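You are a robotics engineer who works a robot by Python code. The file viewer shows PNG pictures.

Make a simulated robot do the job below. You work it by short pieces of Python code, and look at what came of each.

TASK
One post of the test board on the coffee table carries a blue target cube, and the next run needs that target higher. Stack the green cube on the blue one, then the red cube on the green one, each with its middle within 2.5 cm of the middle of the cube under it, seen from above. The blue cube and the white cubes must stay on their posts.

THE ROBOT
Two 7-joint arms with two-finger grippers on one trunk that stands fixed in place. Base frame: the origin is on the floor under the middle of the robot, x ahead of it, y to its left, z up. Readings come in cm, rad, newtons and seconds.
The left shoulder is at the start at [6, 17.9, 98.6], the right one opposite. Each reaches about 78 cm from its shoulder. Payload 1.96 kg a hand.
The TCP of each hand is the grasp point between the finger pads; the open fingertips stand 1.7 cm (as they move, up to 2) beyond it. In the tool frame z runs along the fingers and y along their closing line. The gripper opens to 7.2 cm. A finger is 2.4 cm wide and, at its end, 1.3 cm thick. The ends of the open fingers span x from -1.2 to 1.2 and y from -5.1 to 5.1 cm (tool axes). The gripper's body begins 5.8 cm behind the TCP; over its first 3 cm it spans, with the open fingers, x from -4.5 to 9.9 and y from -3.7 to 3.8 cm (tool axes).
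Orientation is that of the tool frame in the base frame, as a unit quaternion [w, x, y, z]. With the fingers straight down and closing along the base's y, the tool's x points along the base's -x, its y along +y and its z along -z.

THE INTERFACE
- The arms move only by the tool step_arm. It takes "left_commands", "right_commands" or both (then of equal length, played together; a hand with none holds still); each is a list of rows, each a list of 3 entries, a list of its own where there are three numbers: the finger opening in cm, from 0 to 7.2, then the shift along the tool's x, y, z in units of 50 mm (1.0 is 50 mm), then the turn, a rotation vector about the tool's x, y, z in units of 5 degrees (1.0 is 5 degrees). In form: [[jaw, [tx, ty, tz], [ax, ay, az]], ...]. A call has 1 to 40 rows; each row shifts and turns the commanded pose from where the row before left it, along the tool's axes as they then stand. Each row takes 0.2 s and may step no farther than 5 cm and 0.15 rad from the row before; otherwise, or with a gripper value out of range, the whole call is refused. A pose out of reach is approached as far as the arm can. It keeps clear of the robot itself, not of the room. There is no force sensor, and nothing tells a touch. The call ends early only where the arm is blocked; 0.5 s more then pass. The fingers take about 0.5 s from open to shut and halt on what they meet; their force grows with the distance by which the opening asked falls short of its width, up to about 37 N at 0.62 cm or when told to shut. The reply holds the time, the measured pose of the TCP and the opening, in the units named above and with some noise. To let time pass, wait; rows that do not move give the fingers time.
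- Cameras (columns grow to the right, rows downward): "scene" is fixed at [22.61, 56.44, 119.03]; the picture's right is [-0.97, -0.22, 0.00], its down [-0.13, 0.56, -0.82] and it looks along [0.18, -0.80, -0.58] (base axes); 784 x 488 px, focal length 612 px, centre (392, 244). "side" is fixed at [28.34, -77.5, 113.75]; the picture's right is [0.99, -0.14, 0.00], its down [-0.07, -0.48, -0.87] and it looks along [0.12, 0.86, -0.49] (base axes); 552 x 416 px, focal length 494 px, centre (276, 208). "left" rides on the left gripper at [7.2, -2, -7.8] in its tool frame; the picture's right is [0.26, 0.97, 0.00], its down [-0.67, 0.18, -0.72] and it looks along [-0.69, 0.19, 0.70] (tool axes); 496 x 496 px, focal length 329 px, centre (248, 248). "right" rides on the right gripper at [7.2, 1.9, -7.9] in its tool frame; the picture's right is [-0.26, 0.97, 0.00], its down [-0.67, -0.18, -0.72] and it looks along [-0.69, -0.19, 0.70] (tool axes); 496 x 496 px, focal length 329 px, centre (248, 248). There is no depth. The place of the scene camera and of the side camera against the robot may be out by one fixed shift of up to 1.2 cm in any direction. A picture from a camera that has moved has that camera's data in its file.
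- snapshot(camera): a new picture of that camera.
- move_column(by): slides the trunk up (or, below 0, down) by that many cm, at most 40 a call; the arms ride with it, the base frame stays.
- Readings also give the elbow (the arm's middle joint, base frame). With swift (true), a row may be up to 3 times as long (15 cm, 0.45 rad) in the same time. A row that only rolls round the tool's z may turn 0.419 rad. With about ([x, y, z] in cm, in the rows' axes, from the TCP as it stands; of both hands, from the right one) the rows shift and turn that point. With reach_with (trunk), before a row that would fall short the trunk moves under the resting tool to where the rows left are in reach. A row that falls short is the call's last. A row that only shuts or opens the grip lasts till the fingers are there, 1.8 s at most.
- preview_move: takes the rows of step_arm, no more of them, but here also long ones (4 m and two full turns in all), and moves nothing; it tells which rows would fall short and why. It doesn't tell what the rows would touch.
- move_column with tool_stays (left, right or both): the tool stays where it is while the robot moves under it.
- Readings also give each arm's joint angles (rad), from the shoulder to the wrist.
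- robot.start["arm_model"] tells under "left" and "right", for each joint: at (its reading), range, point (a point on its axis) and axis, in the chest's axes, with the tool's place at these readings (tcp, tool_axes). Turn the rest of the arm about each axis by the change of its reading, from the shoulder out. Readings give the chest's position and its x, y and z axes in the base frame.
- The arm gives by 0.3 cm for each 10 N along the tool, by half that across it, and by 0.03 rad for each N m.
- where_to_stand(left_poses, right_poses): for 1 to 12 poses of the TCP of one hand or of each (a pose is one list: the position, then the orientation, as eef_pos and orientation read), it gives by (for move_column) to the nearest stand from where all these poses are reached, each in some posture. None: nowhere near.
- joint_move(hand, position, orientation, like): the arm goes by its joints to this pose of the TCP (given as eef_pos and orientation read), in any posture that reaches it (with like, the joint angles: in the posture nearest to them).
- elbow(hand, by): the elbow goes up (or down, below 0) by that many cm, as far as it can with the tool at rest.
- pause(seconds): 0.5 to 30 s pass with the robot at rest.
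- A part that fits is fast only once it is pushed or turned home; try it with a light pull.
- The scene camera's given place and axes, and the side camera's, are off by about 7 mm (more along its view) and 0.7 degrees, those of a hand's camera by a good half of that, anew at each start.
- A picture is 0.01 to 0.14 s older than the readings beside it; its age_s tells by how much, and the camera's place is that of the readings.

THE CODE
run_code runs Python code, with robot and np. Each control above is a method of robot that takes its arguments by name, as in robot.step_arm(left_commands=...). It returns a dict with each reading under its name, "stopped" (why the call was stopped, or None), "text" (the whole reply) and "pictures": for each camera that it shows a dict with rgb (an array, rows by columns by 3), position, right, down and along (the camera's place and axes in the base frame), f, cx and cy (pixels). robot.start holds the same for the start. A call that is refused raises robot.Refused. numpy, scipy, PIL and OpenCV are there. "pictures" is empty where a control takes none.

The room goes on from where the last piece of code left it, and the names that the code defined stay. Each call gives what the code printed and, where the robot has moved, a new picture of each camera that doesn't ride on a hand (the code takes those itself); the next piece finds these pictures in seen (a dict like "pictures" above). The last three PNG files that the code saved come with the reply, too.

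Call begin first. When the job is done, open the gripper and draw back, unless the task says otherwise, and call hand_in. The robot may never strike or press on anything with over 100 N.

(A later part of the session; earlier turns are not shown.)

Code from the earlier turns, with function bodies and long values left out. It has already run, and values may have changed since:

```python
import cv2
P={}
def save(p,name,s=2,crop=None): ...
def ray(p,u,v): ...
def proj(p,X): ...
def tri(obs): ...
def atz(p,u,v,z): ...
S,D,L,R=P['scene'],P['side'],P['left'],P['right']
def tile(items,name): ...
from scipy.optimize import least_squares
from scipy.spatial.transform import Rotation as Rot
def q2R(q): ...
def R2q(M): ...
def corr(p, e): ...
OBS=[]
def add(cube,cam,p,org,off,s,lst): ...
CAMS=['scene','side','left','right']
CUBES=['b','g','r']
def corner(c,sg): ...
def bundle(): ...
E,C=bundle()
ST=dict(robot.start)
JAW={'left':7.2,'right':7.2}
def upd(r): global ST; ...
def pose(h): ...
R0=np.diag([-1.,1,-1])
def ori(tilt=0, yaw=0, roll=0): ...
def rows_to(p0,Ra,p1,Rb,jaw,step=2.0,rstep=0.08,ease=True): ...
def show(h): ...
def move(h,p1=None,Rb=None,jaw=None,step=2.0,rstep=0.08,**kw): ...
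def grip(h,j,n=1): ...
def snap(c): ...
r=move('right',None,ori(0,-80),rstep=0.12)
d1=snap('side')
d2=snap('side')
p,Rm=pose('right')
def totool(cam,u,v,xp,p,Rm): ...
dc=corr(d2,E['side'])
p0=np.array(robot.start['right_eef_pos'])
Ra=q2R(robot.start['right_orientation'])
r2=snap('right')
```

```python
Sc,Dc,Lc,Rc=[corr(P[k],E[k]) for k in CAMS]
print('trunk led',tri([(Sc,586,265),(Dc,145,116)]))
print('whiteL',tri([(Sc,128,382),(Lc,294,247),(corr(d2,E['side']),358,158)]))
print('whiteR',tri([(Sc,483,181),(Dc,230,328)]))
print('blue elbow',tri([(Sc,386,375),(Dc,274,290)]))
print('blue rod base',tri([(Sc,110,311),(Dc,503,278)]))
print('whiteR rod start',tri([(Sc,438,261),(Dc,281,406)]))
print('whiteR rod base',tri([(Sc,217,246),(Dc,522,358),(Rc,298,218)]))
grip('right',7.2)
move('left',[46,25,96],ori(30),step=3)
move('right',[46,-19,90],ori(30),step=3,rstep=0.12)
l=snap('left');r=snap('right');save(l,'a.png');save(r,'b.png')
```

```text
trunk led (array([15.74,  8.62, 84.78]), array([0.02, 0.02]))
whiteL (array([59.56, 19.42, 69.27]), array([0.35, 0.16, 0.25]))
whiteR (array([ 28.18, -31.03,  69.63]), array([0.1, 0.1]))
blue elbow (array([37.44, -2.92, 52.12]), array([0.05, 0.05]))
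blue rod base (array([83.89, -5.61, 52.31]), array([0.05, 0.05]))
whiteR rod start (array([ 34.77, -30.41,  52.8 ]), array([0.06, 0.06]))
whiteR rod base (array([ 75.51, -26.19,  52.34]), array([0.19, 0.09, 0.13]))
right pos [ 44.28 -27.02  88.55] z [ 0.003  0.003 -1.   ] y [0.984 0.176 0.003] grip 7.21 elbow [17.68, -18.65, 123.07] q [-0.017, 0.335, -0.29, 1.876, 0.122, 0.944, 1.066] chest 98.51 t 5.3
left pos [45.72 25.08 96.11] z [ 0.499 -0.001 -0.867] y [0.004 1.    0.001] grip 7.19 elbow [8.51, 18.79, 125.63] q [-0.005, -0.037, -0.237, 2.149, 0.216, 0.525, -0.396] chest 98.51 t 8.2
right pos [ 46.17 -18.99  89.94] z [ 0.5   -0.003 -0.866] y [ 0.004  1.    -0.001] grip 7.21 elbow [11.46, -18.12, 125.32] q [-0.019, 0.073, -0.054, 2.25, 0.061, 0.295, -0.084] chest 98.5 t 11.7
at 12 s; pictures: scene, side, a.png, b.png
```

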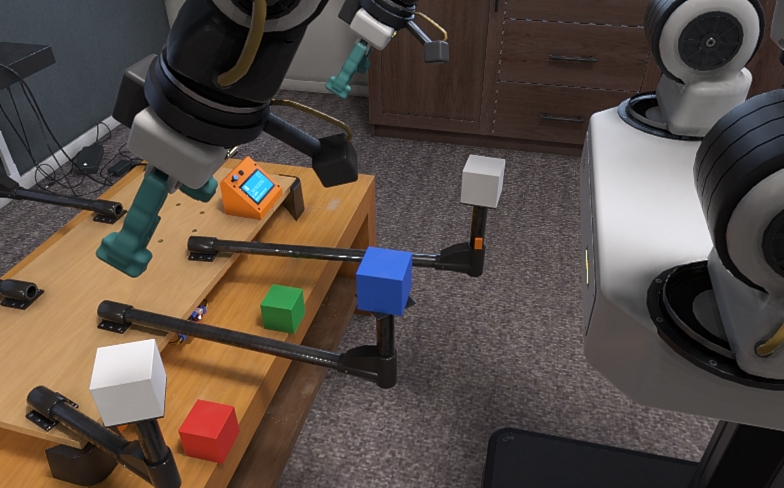

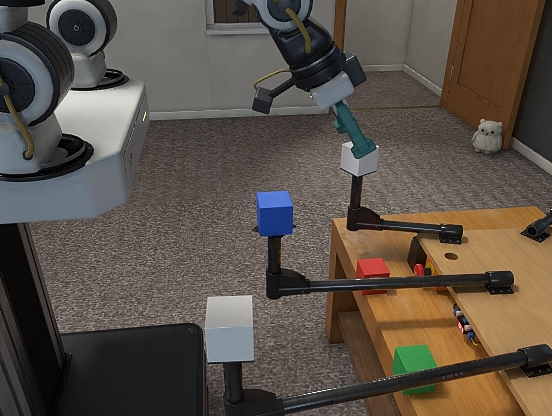

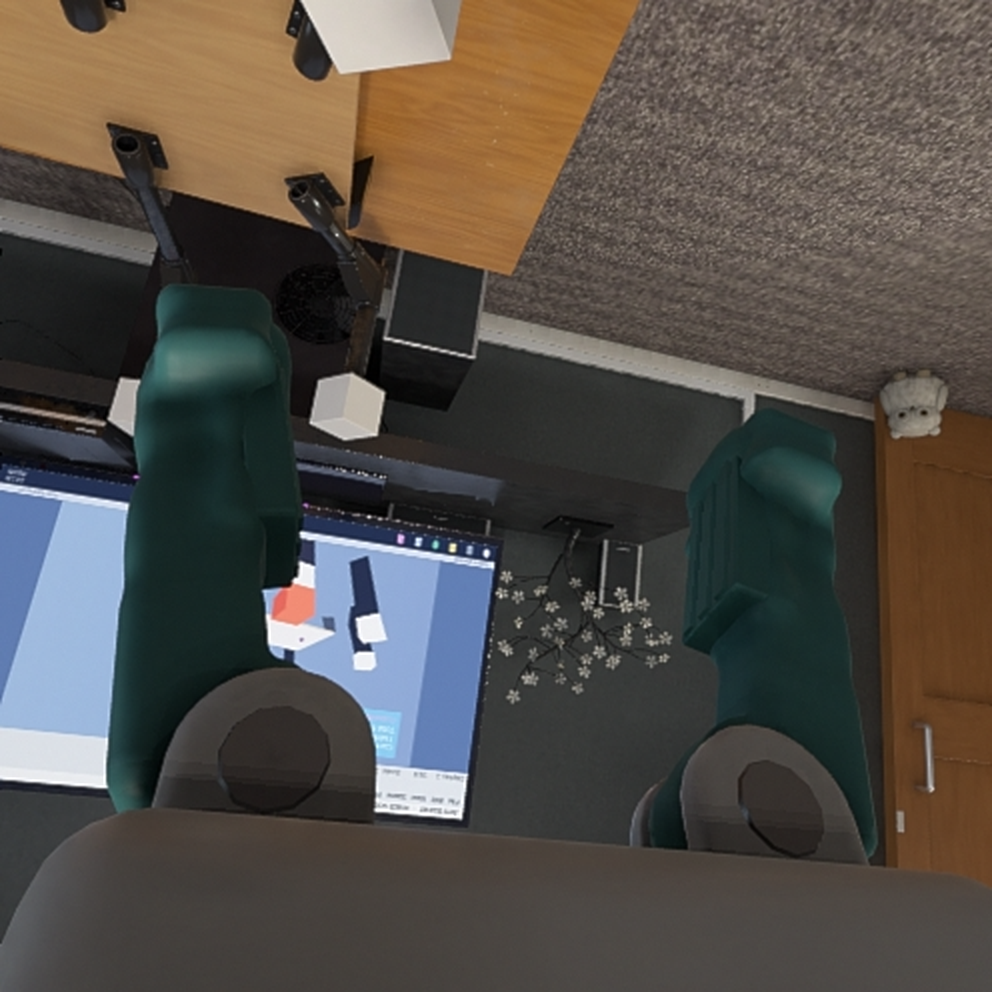

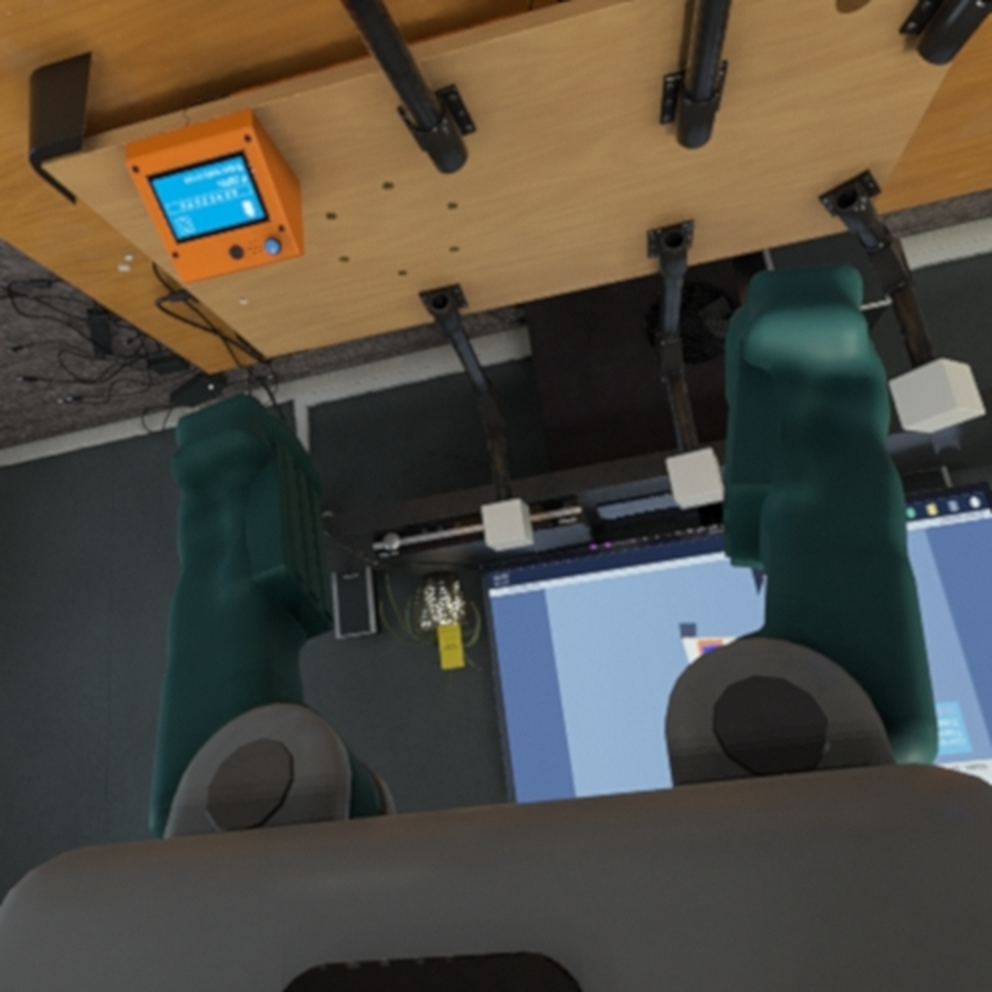

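```python
r=upd(robot.move_column(by=-18));print(r['stopped']);show('left');show('right')
p0,Ra=pose('right')
rows=rows_to(p0,Ra,[50,-19.5,60],ori(30),7.2,ease=False)+rows_to(np.array([50,-19.5,60]),ori(30),[60.6,-19.9,45.3],ori(30),7.2,ease=False)
print(robot.preview_move(right_commands=rows)['text'])
move('right',[50,-19.5,61],ori(30))
R1=snap('right');save(R1,'b.png')
```

```text
None
left pos [45.77 25.1  78.12] z [ 0.499 -0.001 -0.867] y [0.004 1.    0.001] grip 7.19 elbow [8.24, 18.75, 107.75] q [0.033, -0.035, -0.197, 2.149, 0.218, 0.527, -0.396] chest 80.69 t 14.5
right pos [ 46.14 -18.93  72.1 ] z [ 0.5   -0.003 -0.866] y [ 0.004  1.    -0.001] grip 7.21 elbow [11.58, -18.04, 107.45] q [-0.033, 0.073, -0.068, 2.244, 0.063, 0.3, -0.084] chest 80.69 t 14.5
every row is in reach
right pos [ 50.09 -19.37  61.09] z [ 0.497  0.001 -0.868] y [-0.004  1.    -0.001] grip 7.21 elbow [22.04, -19.32, 102.55] q [0.098, 0.499, 0.056, 2.117, 0.152, 0.005, -0.209] chest 80.68 t 16.5
at 17 s; pictures: scene, side, b.png
```

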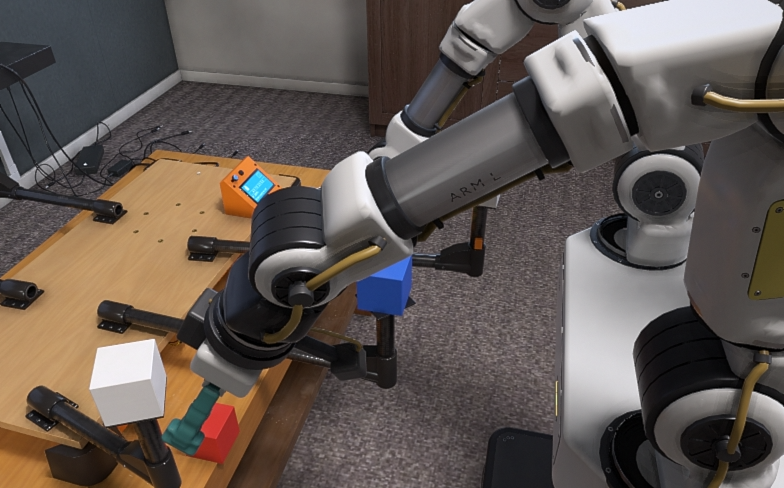

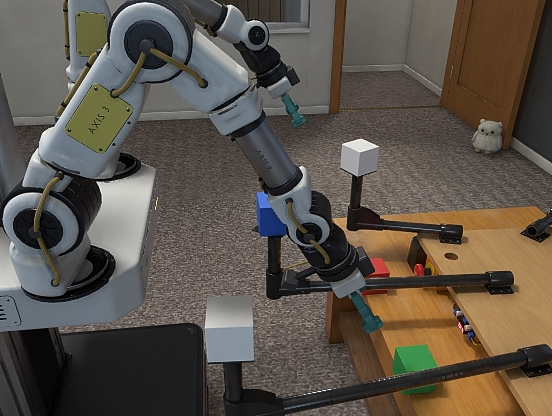

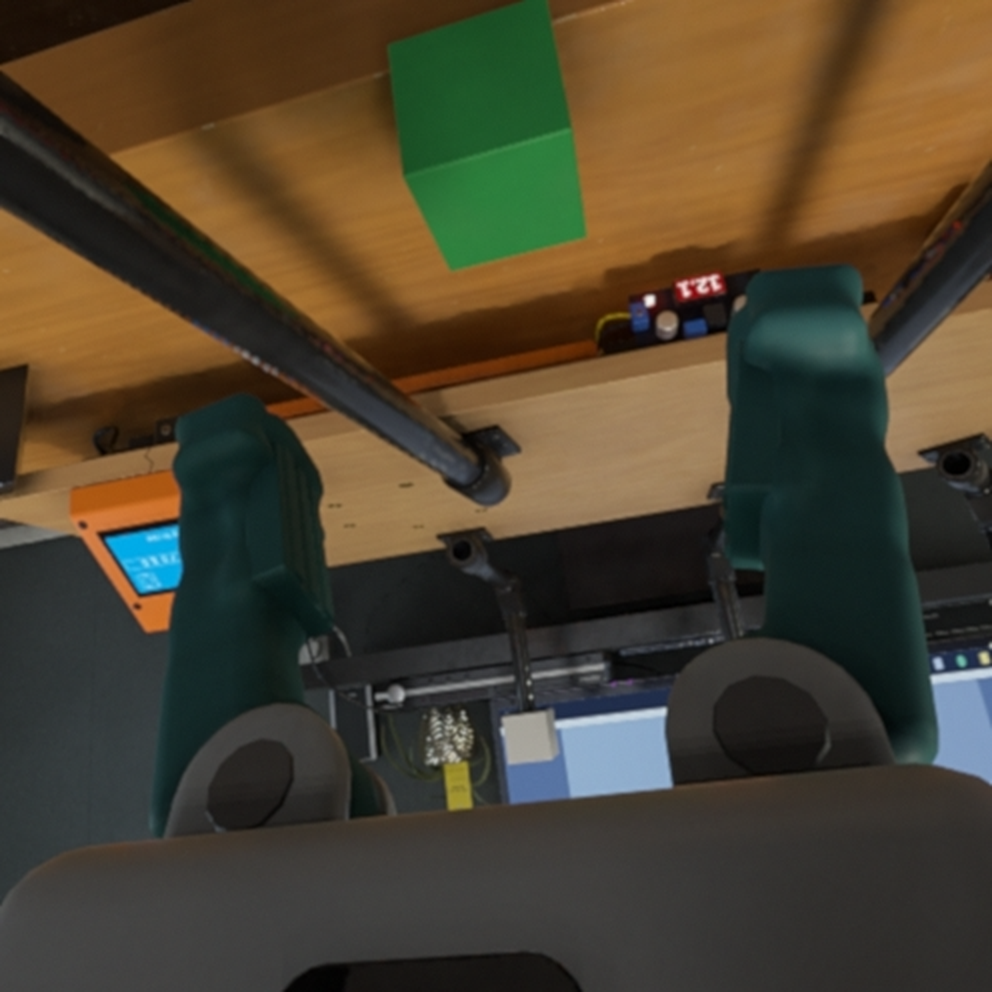

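```python
add('g','right',R1,(0,0),0,2,[((388,46),'---'),((405,176),'--+'),((572,127),'-++'),((586,236),'+++'),((452,270),'+-+')])
E,C=bundle()
move('right',[56,-19.6,53.4],ori(30),step=1.5)
R2=snap('right');save(R2,'b.png')
import itertools
for sg in itertools.product([-1,1],repeat=3):
    print(sg,2*proj(corr(R2,E['right']),corner(C['g'],np.array(sg))))
```

```text
scene [-0.024 -0.285  0.195 -0.015 -0.006 -0.007]
side [-0.47   0.309 -1.333 -0.007 -0.003  0.   ]
left [ 0.315 -0.098  0.117 -0.     0.003  0.009]
right [-0.068  0.113  0.089  0.004  0.008  0.006]
b [37.511 -2.606 69.35   0.006  5.783] [0.2  0.25 0.21 0.01 0.04]
g [ 60.742 -19.6    44.709  -0.003   5.717] [0.24 0.25 0.22 0.01 0.04]
r [61.256  7.704 44.77  -0.     5.714] [0.25 0.25 0.25 0.01 0.04]
rms px 0.2698034714386367 0.9204447838892804
right pos [ 55.96 -19.72  53.38] z [ 0.5   -0.003 -0.866] y [ 0.004  1.    -0.001] grip 7.21 elbow [28.47, -19.66, 95.74] q [0.087, 0.857, 0.049, 1.798, 0.145, -0.038, -0.208] chest 80.68 t 18.7
(-1, -1, -1) [340.772  70.12 ]
(-1, -1, 1) [360.75 270.84]
(-1, 1, -1) [569.407  -5.808]
(-1, 1, 1) [615.942 201.567]
(1, -1, -1) [418.081 216.52 ]
(1, -1, 1) [438.449 374.154]
(1, 1, -1) [590.466 167.804]
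(1, 1, 1) [625.465 330.04 ]
at 19 s; pictures: scene, side, b.png
```

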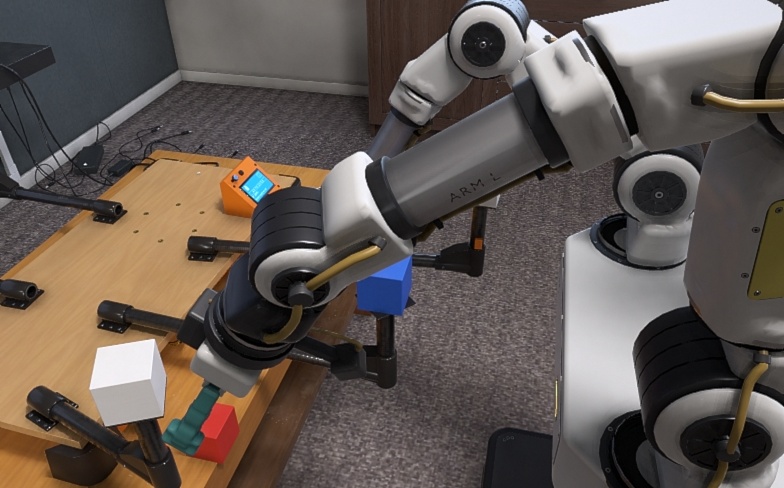

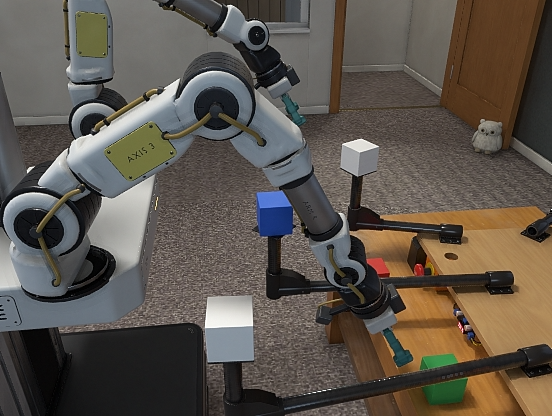

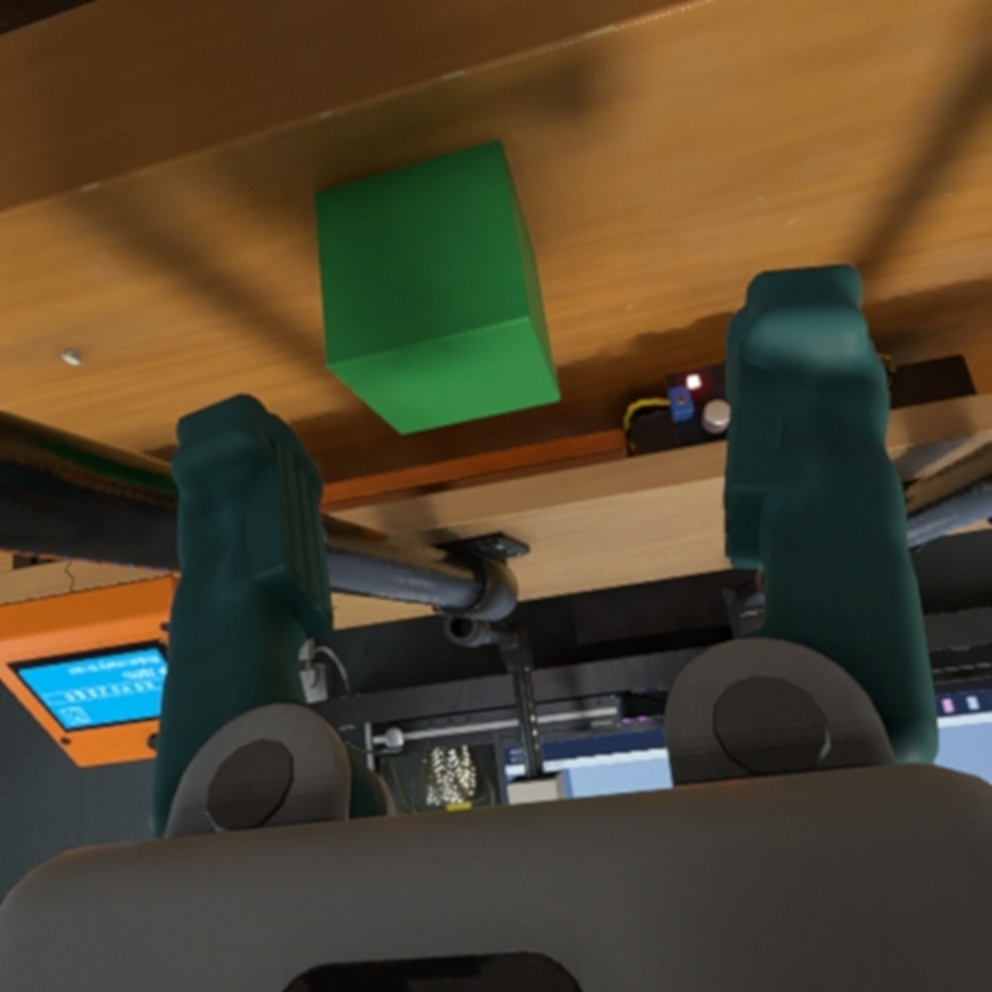

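```python
def fitcube(obs,x0,side=5.72,zprior=None):
    def f(x):
        r=[]
        for p,u,v,sg in obs:
            r+=list(proj(p,corner(np.r_[x,side],sg))-[u,v])
        if zprior is not None:r.append((x[2]-zprior)*5)
        return np.array(r)
    s=least_squares(f,x0)
    return s.x,np.sqrt(np.mean(s.fun**2))
def ob(p,lst,s=2,org=(0,0),off=0):
    return [(p,org[0]+(u-off)/s,org[1]+v/s,np.array([1 if ch=='+' else -1 for ch in c])) for (u,v),c in lst]
o=ob(corr(R2,E['right']),[((316,193),'---'),((500,140),'-+-'),((528,316),'-++'),((328,367),'--+'),((402,434),'+-+'),((560,400),'+++')])
print(fitcube(o,[64,-22,44.7,0]))
upd(robot.pause(seconds=2))
R3=snap('right');D3=snap('side')
save(R3,'b.png');save(D3,'a.png',6,(360,290,520,416))
```

```text
(array([ 64.009, -22.057,  44.974,  -0.002]), np.float64(0.5971282921969201))
at 21 s; pictures: scene, side, b.png, a.png
```

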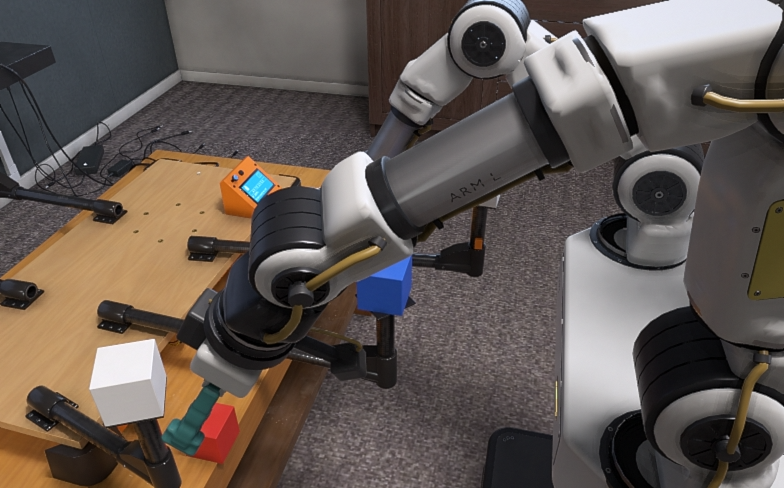

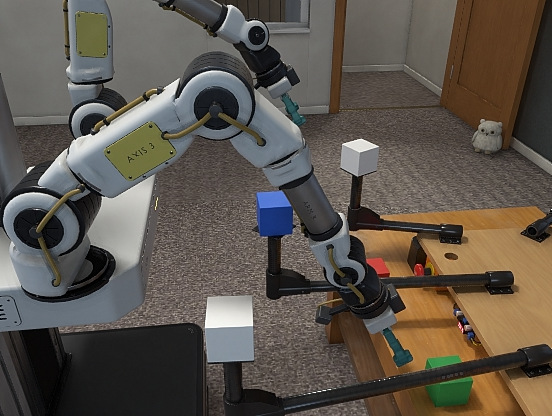

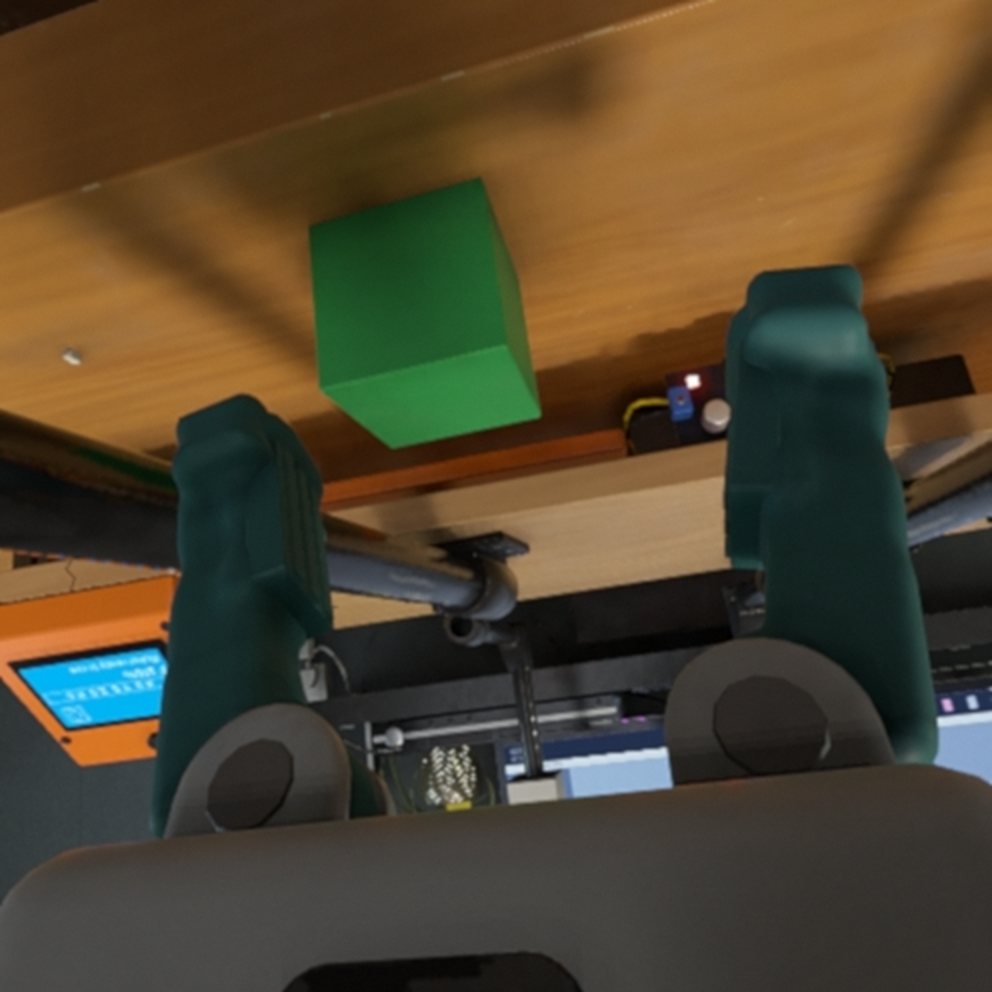

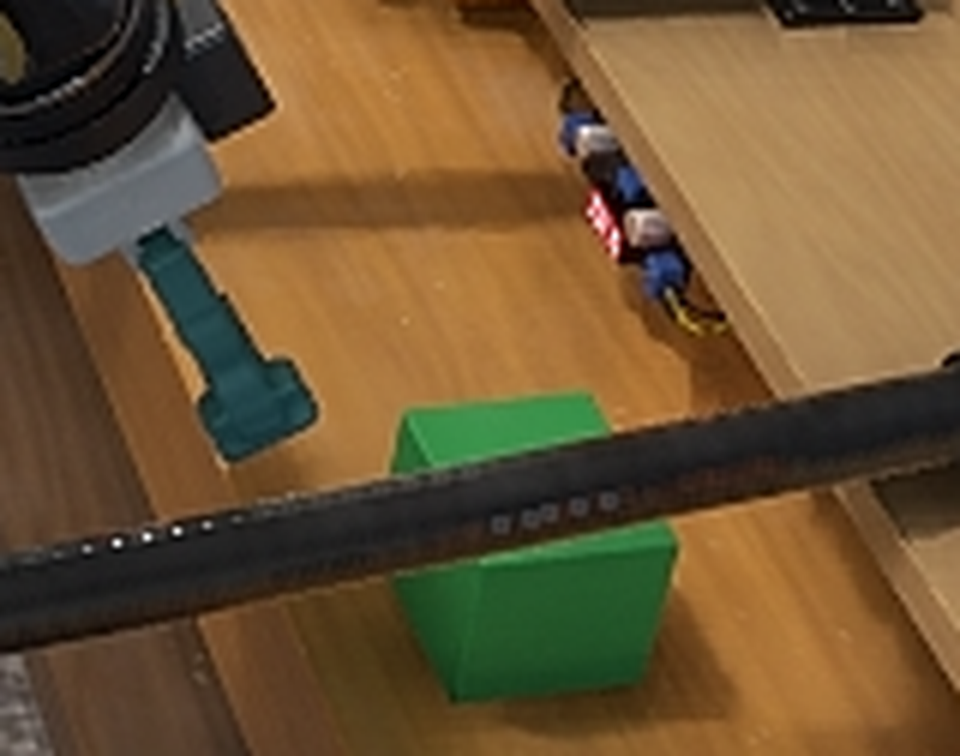

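```python
def mask(p,col):
    a=p['rgb'].astype(float);r,g,b=a[...,0],a[...,1],a[...,2]
    if col=='g':return (g>r*1.5)&(g>b*1.45)&(g>45)
    if col=='r':return (r>g*2.6)&(r>b*2.3)&(r>60)
    if col=='b':return (b>r*1.9)&(b>g*1.4)&(b>70)
def cen(p,col):
    m=mask(p,col).astype(np.uint8);n,lab,st,ce=cv2.connectedComponentsWithStats(m);i=1+np.argmax(st[1:,4]);return ce[i],st[i,4]
print(cen(R2,'g'),cen(R3,'g'))
for i in range(3):
    upd(robot.pause(seconds=2));R4=snap('right');print(cen(R4,'g'))
save(R4,'b.png',5,(120,60,320,260))
save(R1,'a.png',3,(0,0,300,280))
```

```text
(array([215.52 , 146.616]), np.int32(12714)) (array([208.482, 159.754]), np.int32(10972))
(array([208.611, 160.019]), np.int32(10905))
(array([208.58 , 159.941]), np.int32(10935))
(array([208.505, 159.761]), np.int32(10967))
at 27 s; pictures: scene, side, b.png, a.png
```

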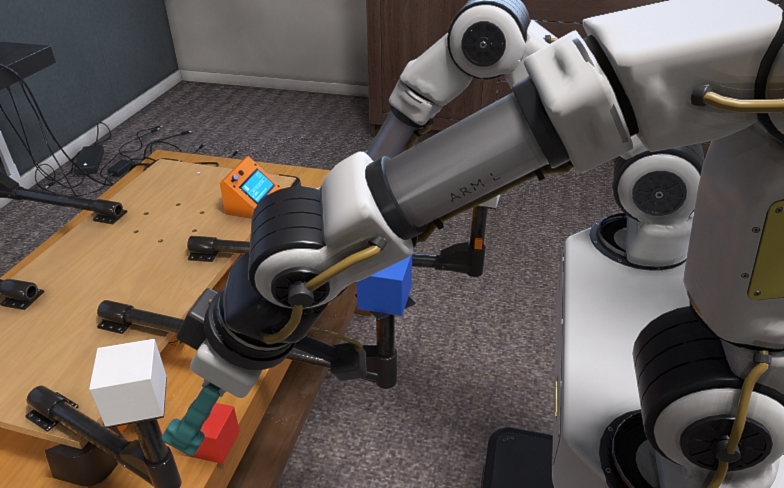

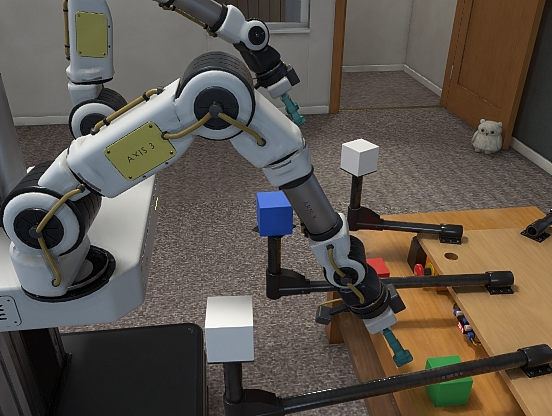

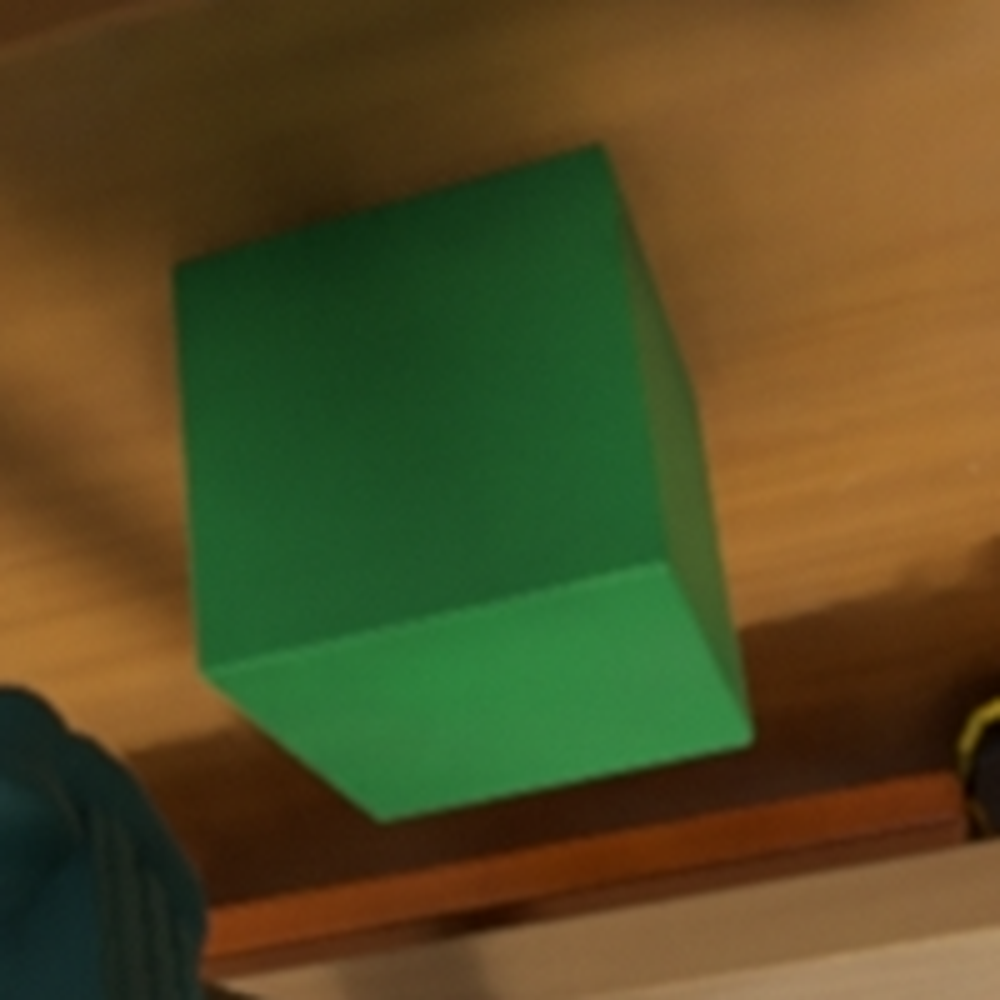

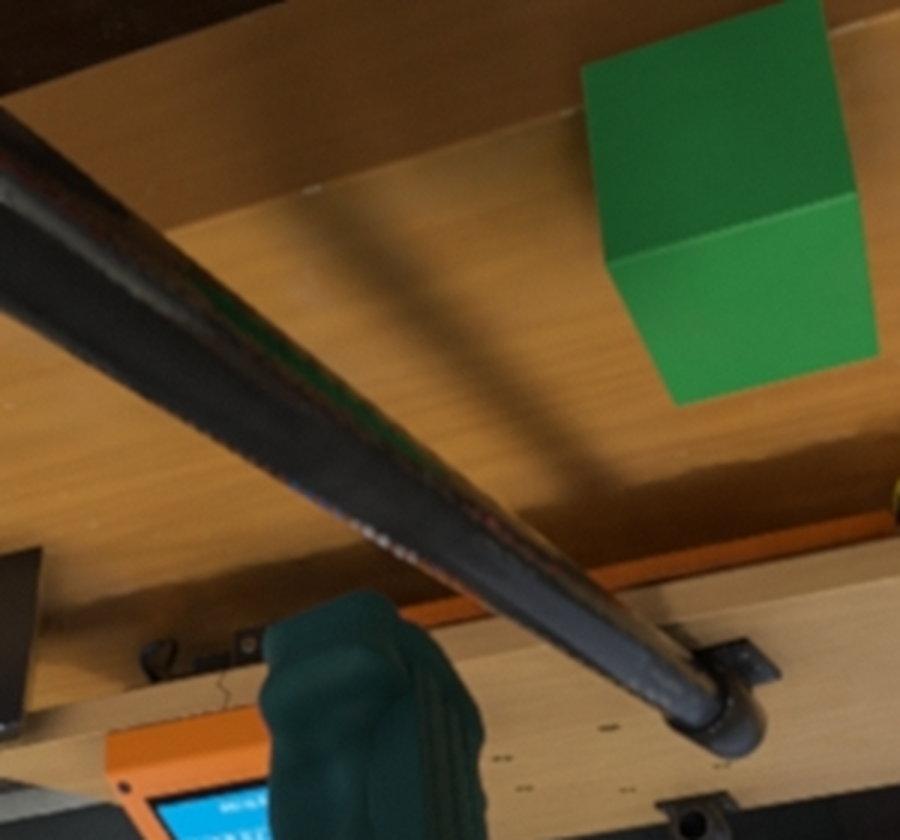

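```python
add('g2','right',R4,(120,60),0,5,[((173,266),'---'),((603,142),'-+-'),((665,561),'-++'),((201,674),'--+'),((381,825),'+-+'),((754,743),'+++')])
add('g2','side',D3,(360,290),0,6,[((407,410),'-++'),((591,393),'+++'),((678,541),'+-+'),((641,684),'+--'),((451,702),'---')])
CUBES=['b','g','r','g2']
X0={'b':[37.5,-2.7,69.4,0],'g':[60.7,-19.6,44.7,0],'r':[61.2,7.7,44.7,0],'g2':[65,-22.8,44.7,0]}
def bundle(verbose=True):
    def un(x):
        return {k:x[6*i:6*i+6] for i,k in enumerate(CAMS)},{k:np.r_[x[25+4*i:29+4*i],x[24]] for i,k in enumerate(CUBES)}
    def f(x):
        E,C=un(x);r=[];cache={}
        for cube,cam,p,u,v,sg in OBS:
            if id(p) not in cache:cache[id(p)]=corr(p,E[cam])
            r+=list((proj(cache[id(p)],corner(C[cube],sg))-[u,v])/(0.5 if cam in('scene','side') else 0.8))
        for k in CAMS:
            sp,sr=(0.8,0.008) if k in('scene','side') else (0.25,0.005)
            r+=list(E[k][:3]/sp)+list(E[k][3:]/sr)
        r+=[(C['g'][2]-C['g2'][2])*50,(C['g'][2]-C['r'][2])*50]
        return np.array(r)
    x0=np.r_[np.zeros(24),5.7,np.concatenate([X0[k] for k in CUBES])]
    s=least_squares(f,x0,loss='soft_l1')
    E,C=un(s.x)
    cov=np.linalg.inv(s.jac.T@s.jac);sd=un(np.sqrt(np.diag(cov)))[1]
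    for k in E:print(k,E[k].round(3))
    for k in C:print(k,C[k].round(3),sd[k].round(2))
    print('rms',np.sqrt(np.mean(s.fun[:2*len(OBS)]**2)),np.abs(s.fun).max())
    return E,C
E,C=bundle()
rp=[]
for p,cam,s,org,pts in [(R1,'right',3,(0,0),[(0,103),(170,235),(500,505),(660,632),(0,308),(300,497),(500,618),(660,712)]),
  (R3,'right',2,(0,0),[(0,410),(165,463),(0,548),(175,568),(330,588),(450,610)]),
  (R,'right',2,(0,0),[(420,0),(497,200),(560,375),(465,0),(533,200),(585,365)]),
  (D3,'side',6,(360,290),[(0,558),(400,472),(940,365),(0,655),(400,573),(870,485)])]:
    for u,v in pts: rp.append(ray(corr(p,E[cam]),org[0]+u/s,org[1]+v/s))
def fr(x):
    a=np.array([50,x[0],x[1]]);b=np.array([70,x[2],x[3]]);d=b-a
    out=[]
    for o,e in rp:
        n=np.cross(d,e);n/=np.linalg.norm(n);out.append(abs((o-a)@n)-x[4])
    return out
s=least_squares(fr,[-28.8,52.5,-26.8,52.4,1.1]);ROD=s.x;print(ROD,s.fun)
Rc=corr(R1,E['right'])
print('table edge',atz(Rc,170/3,233/3,41.95),atz(Rc,575/3,110/3,41.95))
```

```text
scene [ 0.064 -0.269  0.67  -0.014 -0.006 -0.008]
side [-0.436  0.08  -0.959 -0.009 -0.004 -0.   ]
left [ 0.242 -0.263  0.147  0.     0.003  0.008]
right [-0.017  0.126  0.16   0.007  0.009  0.004]
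b [37.43  -2.638 69.424  0.004  5.693] [0.24 0.23 0.22 0.01 0.04]
g [ 60.499 -19.537  44.945  -0.002   5.693] [0.29 0.23 0.24 0.01 0.04]
r [61.011  7.576 44.947  0.     5.693] [0.3  0.25 0.24 0.01 0.04]
g2 [ 65.188 -22.833  44.959  -0.002   5.693] [0.29 0.24 0.24 0.01 0.04]
rms 0.564508428242021 1.9940072199303813
[-28.427  52.198 -26.378  52.139   1.16 ] [ 0.02   0.083  0.05   0.117 -0.039  0.029 -0.    -0.132 -0.08  -0.073
  0.035 -0.036 -0.08   0.143  0.02  -0.113  0.04  -0.084 -0.018 -0.243
 -0.043  0.127  0.143 -0.019 -0.024  0.175]
table edge [ 58.619 -34.531  41.95 ] [ 58.761 -22.984  41.95 ]
at 27 s; pictures: none, as the robot has not moved
```

```python
def boxpts(x,y,z,d=0.3):
    g=[np.linspace(a,b,max(2,int((b-a)/d)+1)) for a,b in(x,y,z)]
    Pn=np.array(np.meshgrid(*g)).reshape(3,-1).T
    m=np.zeros(len(Pn),bool)
    for i,(a,b) in enumerate((x,y,z)):m|=np.isclose(Pn[:,i],a)|np.isclose(Pn[:,i],b)
    return Pn[m]
def cyl(r,z0,z1):
    a,z=np.meshgrid(np.linspace(0,2*np.pi,40),np.linspace(z0,z1,int((z1-z0)/0.5)+1))
    return np.c_[r*np.cos(a.ravel()),r*np.sin(a.ravel()),z.ravel()]
def fingers():
    out=[]
    for z in np.arange(-6,1.81,0.2):
        yo=3.85+(z+5.8)*(5.25-3.85)/7.3
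        yi=3.6+z*0.265 if z>=-1.95 else 3.6+z*0.265+0.3
        w=1.2 if z>0 else 0.9
        for x in np.linspace(-w,w,5):
            for y in(yi,yo):
                out+=[[x,y,z],[x,-y,z]]
    return np.array(out)
FING=fingers()
def handpts(h):
    sy=1 if h=='right' else -1
    w=cyl(3.8,-4.8,4.8)[:,[0,2,1]]+[0,0,-18.8]
    return dict(fing=FING,body=boxpts((-2.6,2.6),(-3.8,3.8),(-9.2,-6.4),0.5),box=boxpts((-4.6,-2),(-1.7,1.7),(-10.2,-5.8),0.5),ring=cyl(3.6,-17,-9),wrist=w,
      cam=boxpts((6.2,10.2),(sy*2-2,sy*2+2),(-11.5,-6.6),0.7))
HP=handpts('right')
def dseg(X,a,b,r):
    a=np.array(a,float);d=np.array(b,float)-a;t=np.clip((X-a)@d/(d@d),0,1)
    return np.linalg.norm(X-a-t[:,None]*d,axis=1)-r
def dbox(X,c,h):
    q=np.abs(X-c)-h
    return np.linalg.norm(np.maximum(q,0),axis=1)+np.minimum(q.max(1),0)
rodR=([28,-30.68,52.25],[76,-25.76,52.13],1.22)
G=C['g2'][:3]
def clear(p,Rm,cube=G,HP=HP):
    o={}
    for k,v in HP.items():
        X=v@Rm.T+p
        o[k]=(dseg(X,*rodR).min(),dbox(X,np.array([88.7,-10,38.1]),np.array([30,60,4])).min(),dbox(X,cube,2.85).min())
    return o
for tilt in [45,55,65,72]:
  for yaw in [0,-6,-10,-14]:
    best=None
    for depth in [0,1.0,2.0]:
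        Rm=ori(tilt,yaw)
        # pad contact sits at the cube's middle plane
        bb=None
        for dy in np.arange(-0.4,0.9,0.1):
            p=G-Rm[:,2]*depth+Rm[:,1]*dy
            c=clear(p,Rm)
            if bb is None or c['fing'][2]>bb[0]: bb=(c['fing'][2],dy,c)
        c=bb[2]
        print(tilt,yaw,depth,'dy %.1f cube %.2f'%(bb[1],bb[0]),'rod',{k:round(float(v[0]),1) for k,v in c.items() if k not in('cam','box')},'table %.1f'%min(v[1] for v in c.values()))
```

```text
45 0 0 dy -0.0 cube -0.01 rod {'fing': 1.2, 'body': -0.6, 'ring': -0.1, 'wrist': 1.1} table 0.7
45 0 1.0 dy -0.0 cube 0.26 rod {'fing': 0.5, 'body': -0.6, 'ring': -0.1, 'wrist': 1.8} table 1.4
45 0 2.0 dy -0.0 cube 0.27 rod {'fing': -0.0, 'body': -0.5, 'ring': 0.1, 'wrist': 2.5} table 2.2
45 -6 0 dy -0.2 cube 0.02 rod {'fing': 1.3, 'body': -0.4, 'ring': 0.4, 'wrist': 1.7} table 0.7
45 -6 1.0 dy -0.2 cube 0.20 rod {'fing': 0.7, 'body': -0.4, 'ring': 0.5, 'wrist': 2.3} table 1.4
45 -6 2.0 dy -0.2 cube 0.24 rod {'fing': 0.2, 'body': -0.2, 'ring': 0.8, 'wrist': 3.0} table 2.2
45 -10 0 dy -0.3 cube 0.01 rod {'fing': 1.3, 'body': -0.2, 'ring': 0.7, 'wrist': 2.2} table 0.7
45 -10 1.0 dy -0.3 cube 0.12 rod {'fing': 0.8, 'body': -0.2, 'ring': 0.9, 'wrist': 2.9} table 1.4
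45 -10 2.0 dy -0.4 cube 0.27 rod {'fing': 0.4, 'body': -0.0, 'ring': 1.1, 'wrist': 3.5} table 2.2
45 -14 0 dy -0.4 cube -0.05 rod {'fing': 1.4, 'body': -0.0, 'ring': 1.1, 'wrist': 2.8} table 0.7
45 -14 1.0 dy -0.4 cube 0.09 rod {'fing': 1.0, 'body': 0.0, 'ring': 1.4, 'wrist': 3.5} table 1.4
45 -14 2.0 dy -0.4 cube 0.17 rod {'fing': 0.8, 'body': 0.3, 'ring': 1.7, 'wrist': 4.1} table 2.2
55 0 0 dy -0.0 cube 0.04 rod {'fing': 1.9, 'body': -0.4, 'ring': 0.2, 'wrist': -0.6} table 0.8
55 0 1.0 dy -0.0 cube 0.27 rod {'fing': 1.4, 'body': -0.4, 'ring': 0.2, 'wrist': -0.3} table 1.4
55 0 2.0 dy -0.0 cube 0.27 rod {'fing': 0.8, 'body': -0.4, 'ring': 0.2, 'wrist': 0.1} table 2.0
55 -6 0 dy -0.2 cube 0.02 rod {'fing': 2.0, 'body': 0.0, 'ring': 0.9, 'wrist': 0.7} table 0.8
55 -6 1.0 dy -0.2 cube 0.19 rod {'fing': 1.5, 'body': 0.0, 'ring': 0.9, 'wrist': 1.0} table 1.4
55 -6 2.0 dy -0.3 cube 0.24 rod {'fing': 1.0, 'body': -0.1, 'ring': 0.8, 'wrist': 1.3} table 2.0
55 -10 0 dy -0.3 cube 0.00 rod {'fing': 2.1, 'body': 0.3, 'ring': 1.3, 'wrist': 1.5} table 0.8
55 -10 1.0 dy -0.4 cube 0.14 rod {'fing': 1.6, 'body': 0.2, 'ring': 1.2, 'wrist': 1.8} table 1.4
55 -10 2.0 dy -0.4 cube 0.29 rod {'fing': 1.3, 'body': 0.3, 'ring': 1.4, 'wrist': 2.2} table 2.0
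55 -14 0 dy -0.4 cube 0.02 rod {'fing': 2.2, 'body': 0.6, 'ring': 1.7, 'wrist': 2.3} table 0.8
55 -14 1.0 dy -0.4 cube 0.08 rod {'fing': 1.8, 'body': 0.6, 'ring': 1.8, 'wrist': 2.8} table 1.4
55 -14 2.0 dy -0.4 cube 0.23 rod {'fing': 1.6, 'body': 0.7, 'ring': 2.0, 'wrist': 3.2} table 2.0
65 0 0 dy -0.0 cube 0.10 rod {'fing': 2.7, 'body': 0.2, 'ring': 0.6, 'wrist': -0.6} table 1.0
65 0 1.0 dy -0.0 cube 0.27 rod {'fing': 2.3, 'body': -0.0, 'ring': 0.6, 'wrist': -0.5} table 1.4
65 0 2.0 dy -0.0 cube 0.33 rod {'fing': 1.9, 'body': -0.1, 'ring': 0.6, 'wrist': -0.4} table 1.9
65 -6 0 dy -0.2 cube 0.12 rod {'fing': 2.8, 'body': 0.6, 'ring': 1.6, 'wrist': 0.6} table 1.0
65 -6 1.0 dy -0.2 cube 0.19 rod {'fing': 2.5, 'body': 0.6, 'ring': 1.6, 'wrist': 0.8} table 1.4
65 -6 2.0 dy -0.2 cube 0.34 rod {'fing': 2.2, 'body': 0.6, 'ring': 1.6, 'wrist': 1.1} table 1.9
65 -10 0 dy -0.3 cube 0.11 rod {'fing': 2.9, 'body': 1.0, 'ring': 2.1, 'wrist': 1.5} table 1.0
65 -10 1.0 dy -0.4 cube 0.21 rod {'fing': 2.6, 'body': 1.0, 'ring': 2.0, 'wrist': 1.7} table 1.4
65 -10 2.0 dy -0.4 cube 0.36 rod {'fing': 2.3, 'body': 1.0, 'ring': 2.1, 'wrist': 2.0} table 1.9
65 -14 0 dy -0.4 cube 0.08 rod {'fing': 3.0, 'body': 1.4, 'ring': 2.5, 'wrist': 2.4} table 1.0
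65 -14 1.0 dy -0.4 cube 0.11 rod {'fing': 2.8, 'body': 1.4, 'ring': 2.6, 'wrist': 2.8} table 1.4
65 -14 2.0 dy -0.4 cube 0.34 rod {'fing': 2.6, 'body': 1.4, 'ring': 2.7, 'wrist': 3.1} table 1.9
72 0 0 dy -0.0 cube 0.18 rod {'fing': 3.3, 'body': 1.0, 'ring': 1.2, 'wrist': -0.5} table 1.2
72 0 1.0 dy -0.0 cube 0.27 rod {'fing': 3.1, 'body': 0.7, 'ring': 1.2, 'wrist': -0.4} table 1.5
72 0 2.0 dy -0.0 cube 0.39 rod {'fing': 2.8, 'body': 0.6, 'ring': 1.2, 'wrist': -0.3} table 1.8
72 -6 0 dy -0.2 cube 0.18 rod {'fing': 3.4, 'body': 1.4, 'ring': 2.3, 'wrist': 0.8} table 1.2
72 -6 1.0 dy -0.3 cube 0.21 rod {'fing': 3.2, 'body': 1.2, 'ring': 2.2, 'wrist': 0.9} table 1.5
72 -6 2.0 dy -0.2 cube 0.40 rod {'fing': 3.0, 'body': 1.3, 'ring': 2.3, 'wrist': 1.2} table 1.8
72 -10 0 dy -0.3 cube 0.17 rod {'fing': 3.5, 'body': 1.7, 'ring': 2.7, 'wrist': 1.8} table 0.9
72 -10 1.0 dy -0.4 cube 0.23 rod {'fing': 3.3, 'body': 1.6, 'ring': 2.7, 'wrist': 1.9} table 1.5
72 -10 2.0 dy -0.4 cube 0.41 rod {'fing': 3.1, 'body': 1.6, 'ring': 2.7, 'wrist': 2.2} table 1.8
72 -14 0 dy -0.4 cube 0.09 rod {'fing': 3.7, 'body': 2.1, 'ring': 3.1, 'wrist': 2.8} table 0.6
72 -14 1.0 dy -0.4 cube 0.17 rod {'fing': 3.5, 'body': 2.1, 'ring': 3.2, 'wrist': 3.0} table 1.5
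72 -14 2.0 dy -0.4 cube 0.40 rod {'fing': 3.4, 'body': 2.1, 'ring': 3.4, 'wrist': 3.4} table 1.8
at 27 s; pictures: none, as the robot has not moved
```

```python
RODS=[rodR,([37.4,-2.7,52.2],[84,-5.4,52.2],1.25),([59.4,19.3,52.2],[82,12.4,52.2],1.25),
      ([37.4,-2.7,50],[37.4,-2.7,66],1.8),([28.1,-30.8,50],[28.1,-30.8,66],1.8),([59.4,19.4,50],[59.4,19.4,66],1.8)]
BOX={'table':([88.7,-10,38.1],[30,60,4]),'blue':([37.43,-2.64,69.42],[2.9]*3),'wR':([28.1,-30.8,69.4],[3.6,3.6,2.9]),'wL':([59.5,19.5,69.4],[3.8,3.8,2.9])}
def pathcheck(h,wps,extra={},n=8):
    hp=handpts(h);worst={}
    for (pa,Ra),(pb,Rb) in zip(wps[:-1],wps[1:]):
        rv=Rot.from_matrix(Ra.T@Rb).as_rotvec()
        for s in np.linspace(0,1,n):
            p=np.array(pa)*(1-s)+np.array(pb)*s;Rm=Ra@Rot.from_rotvec(rv*s).as_matrix()
            for k,v in hp.items():
                X=v@Rm.T+p
                ds={'rod%d'%i:dseg(X,*r).min() for i,r in enumerate(RODS)}
                ds.update({kk:dbox(X,np.array(c),np.array(hh)).min() for kk,(c,hh) in {**BOX,**extra}.items()})
                for kk,d in ds.items():
                    if kk not in worst or d<worst[kk][0]:worst[kk]=(round(float(d),2),k)
    print({k:v for k,v in worst.items() if v[0]<8})
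Rg=ori(70,-10)
pg=G-Rg[:,2]*1.5-Rg[:,1]*0.38;pg[2]=45.3
pre=pg-np.array([Rg[0,2],Rg[1,2],0])/np.hypot(Rg[0,2],Rg[1,2])*5.0+[0,0,0.7]
print(pg,pre)
wp=[pose('right'),([56,-19.7,52],Rg),([57.5,-20.5,47],Rg),(pre,Rg),(pg,Rg)]
pathcheck('right',wp,{'green':(G,[2.85]*3)})
rows=sum([rows_to(np.array(a[0]),a[1],b[0],b[1],7.2,3,0.12,ease=False) for a,b in zip(wp[:-1],wp[1:])],[])
print(robot.preview_move(right_commands=rows)['text'])
move('right',*wp[1],step=1.5,rstep=0.06)
```

```text
[ 63.733 -22.962  45.3  ] [ 58.809 -22.094  46.   ]
{'rod0': (1.06, 'fing'), 'rod1': (7.92, 'wrist'), 'rod3': (6.91, 'wrist'), 'table': (1.46, 'fing'), 'blue': (7.06, 'wrist'), 'wR': (7.27, 'wrist'), 'green': (0.32, 'fing')}
every row is in reach
right pos [ 56.03 -19.69  51.89] z [ 0.926 -0.161 -0.34 ] y [0.172 0.985 0.004] grip 7.21 elbow [31.57, -19.5, 89.3] q [0.075, 1.121, 0.106, 1.922, 0.183, -1.138, -0.113] chest 80.42 t 30.2
at 30 s; pictures: scene, side
```

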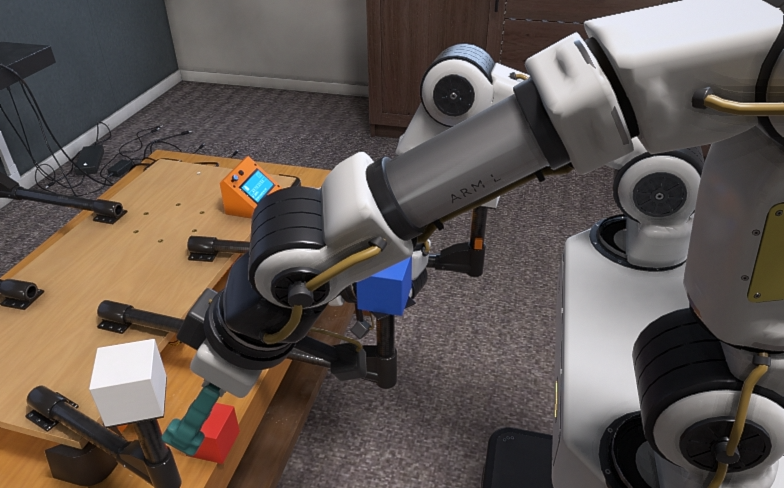

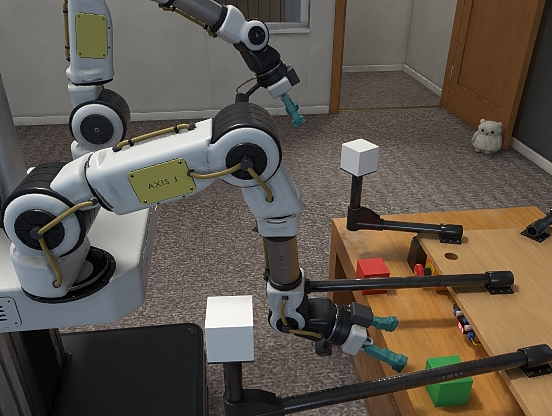

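```python
move('right',[56.5,-19.7,46.8],Rg,step=1.2)
move('right',pre,Rg,step=1.0)
R5=snap('right');save(R5,'b.png');D5=snap('side');save(D5,'a.png',5,(280,270,520,416))
for sg in itertools.product([-1,1],repeat=3):
    print(sg,2*proj(corr(R5,E['right']),corner(C['g2'],np.array(sg))))
```

```text
right pos [ 56.45 -19.74  46.92] z [ 0.927 -0.165 -0.338] y [ 0.174  0.985 -0.005] grip 7.21 elbow [32.99, -19.09, 84.1] q [0.059, 1.309, 0.093, 1.758, 0.175, -1.164, -0.112] chest 80.42 t 31.9
right pos [ 58.6  -22.12  46.01] z [ 0.926 -0.161 -0.343] y [0.172 0.985 0.004] grip 7.21 elbow [32.86, -20.33, 82.89] q [0.098, 1.353, 0.063, 1.639, 0.117, -1.079, -0.079] chest 80.42 t 33.4
(-1, -1, -1) [331.221 240.198]
(-1, -1, 1) [414.021 485.414]
(-1, 1, -1) [605.635 162.521]
(-1, 1, 1) [654.38  453.304]
(1, -1, -1) [424.146 213.881]
(1, -1, 1) [477.209 404.506]
(1, 1, -1) [628.482 156.039]
(1, 1, 1) [661.872 372.645]
at 33 s; pictures: scene, side, b.png, a.png
```

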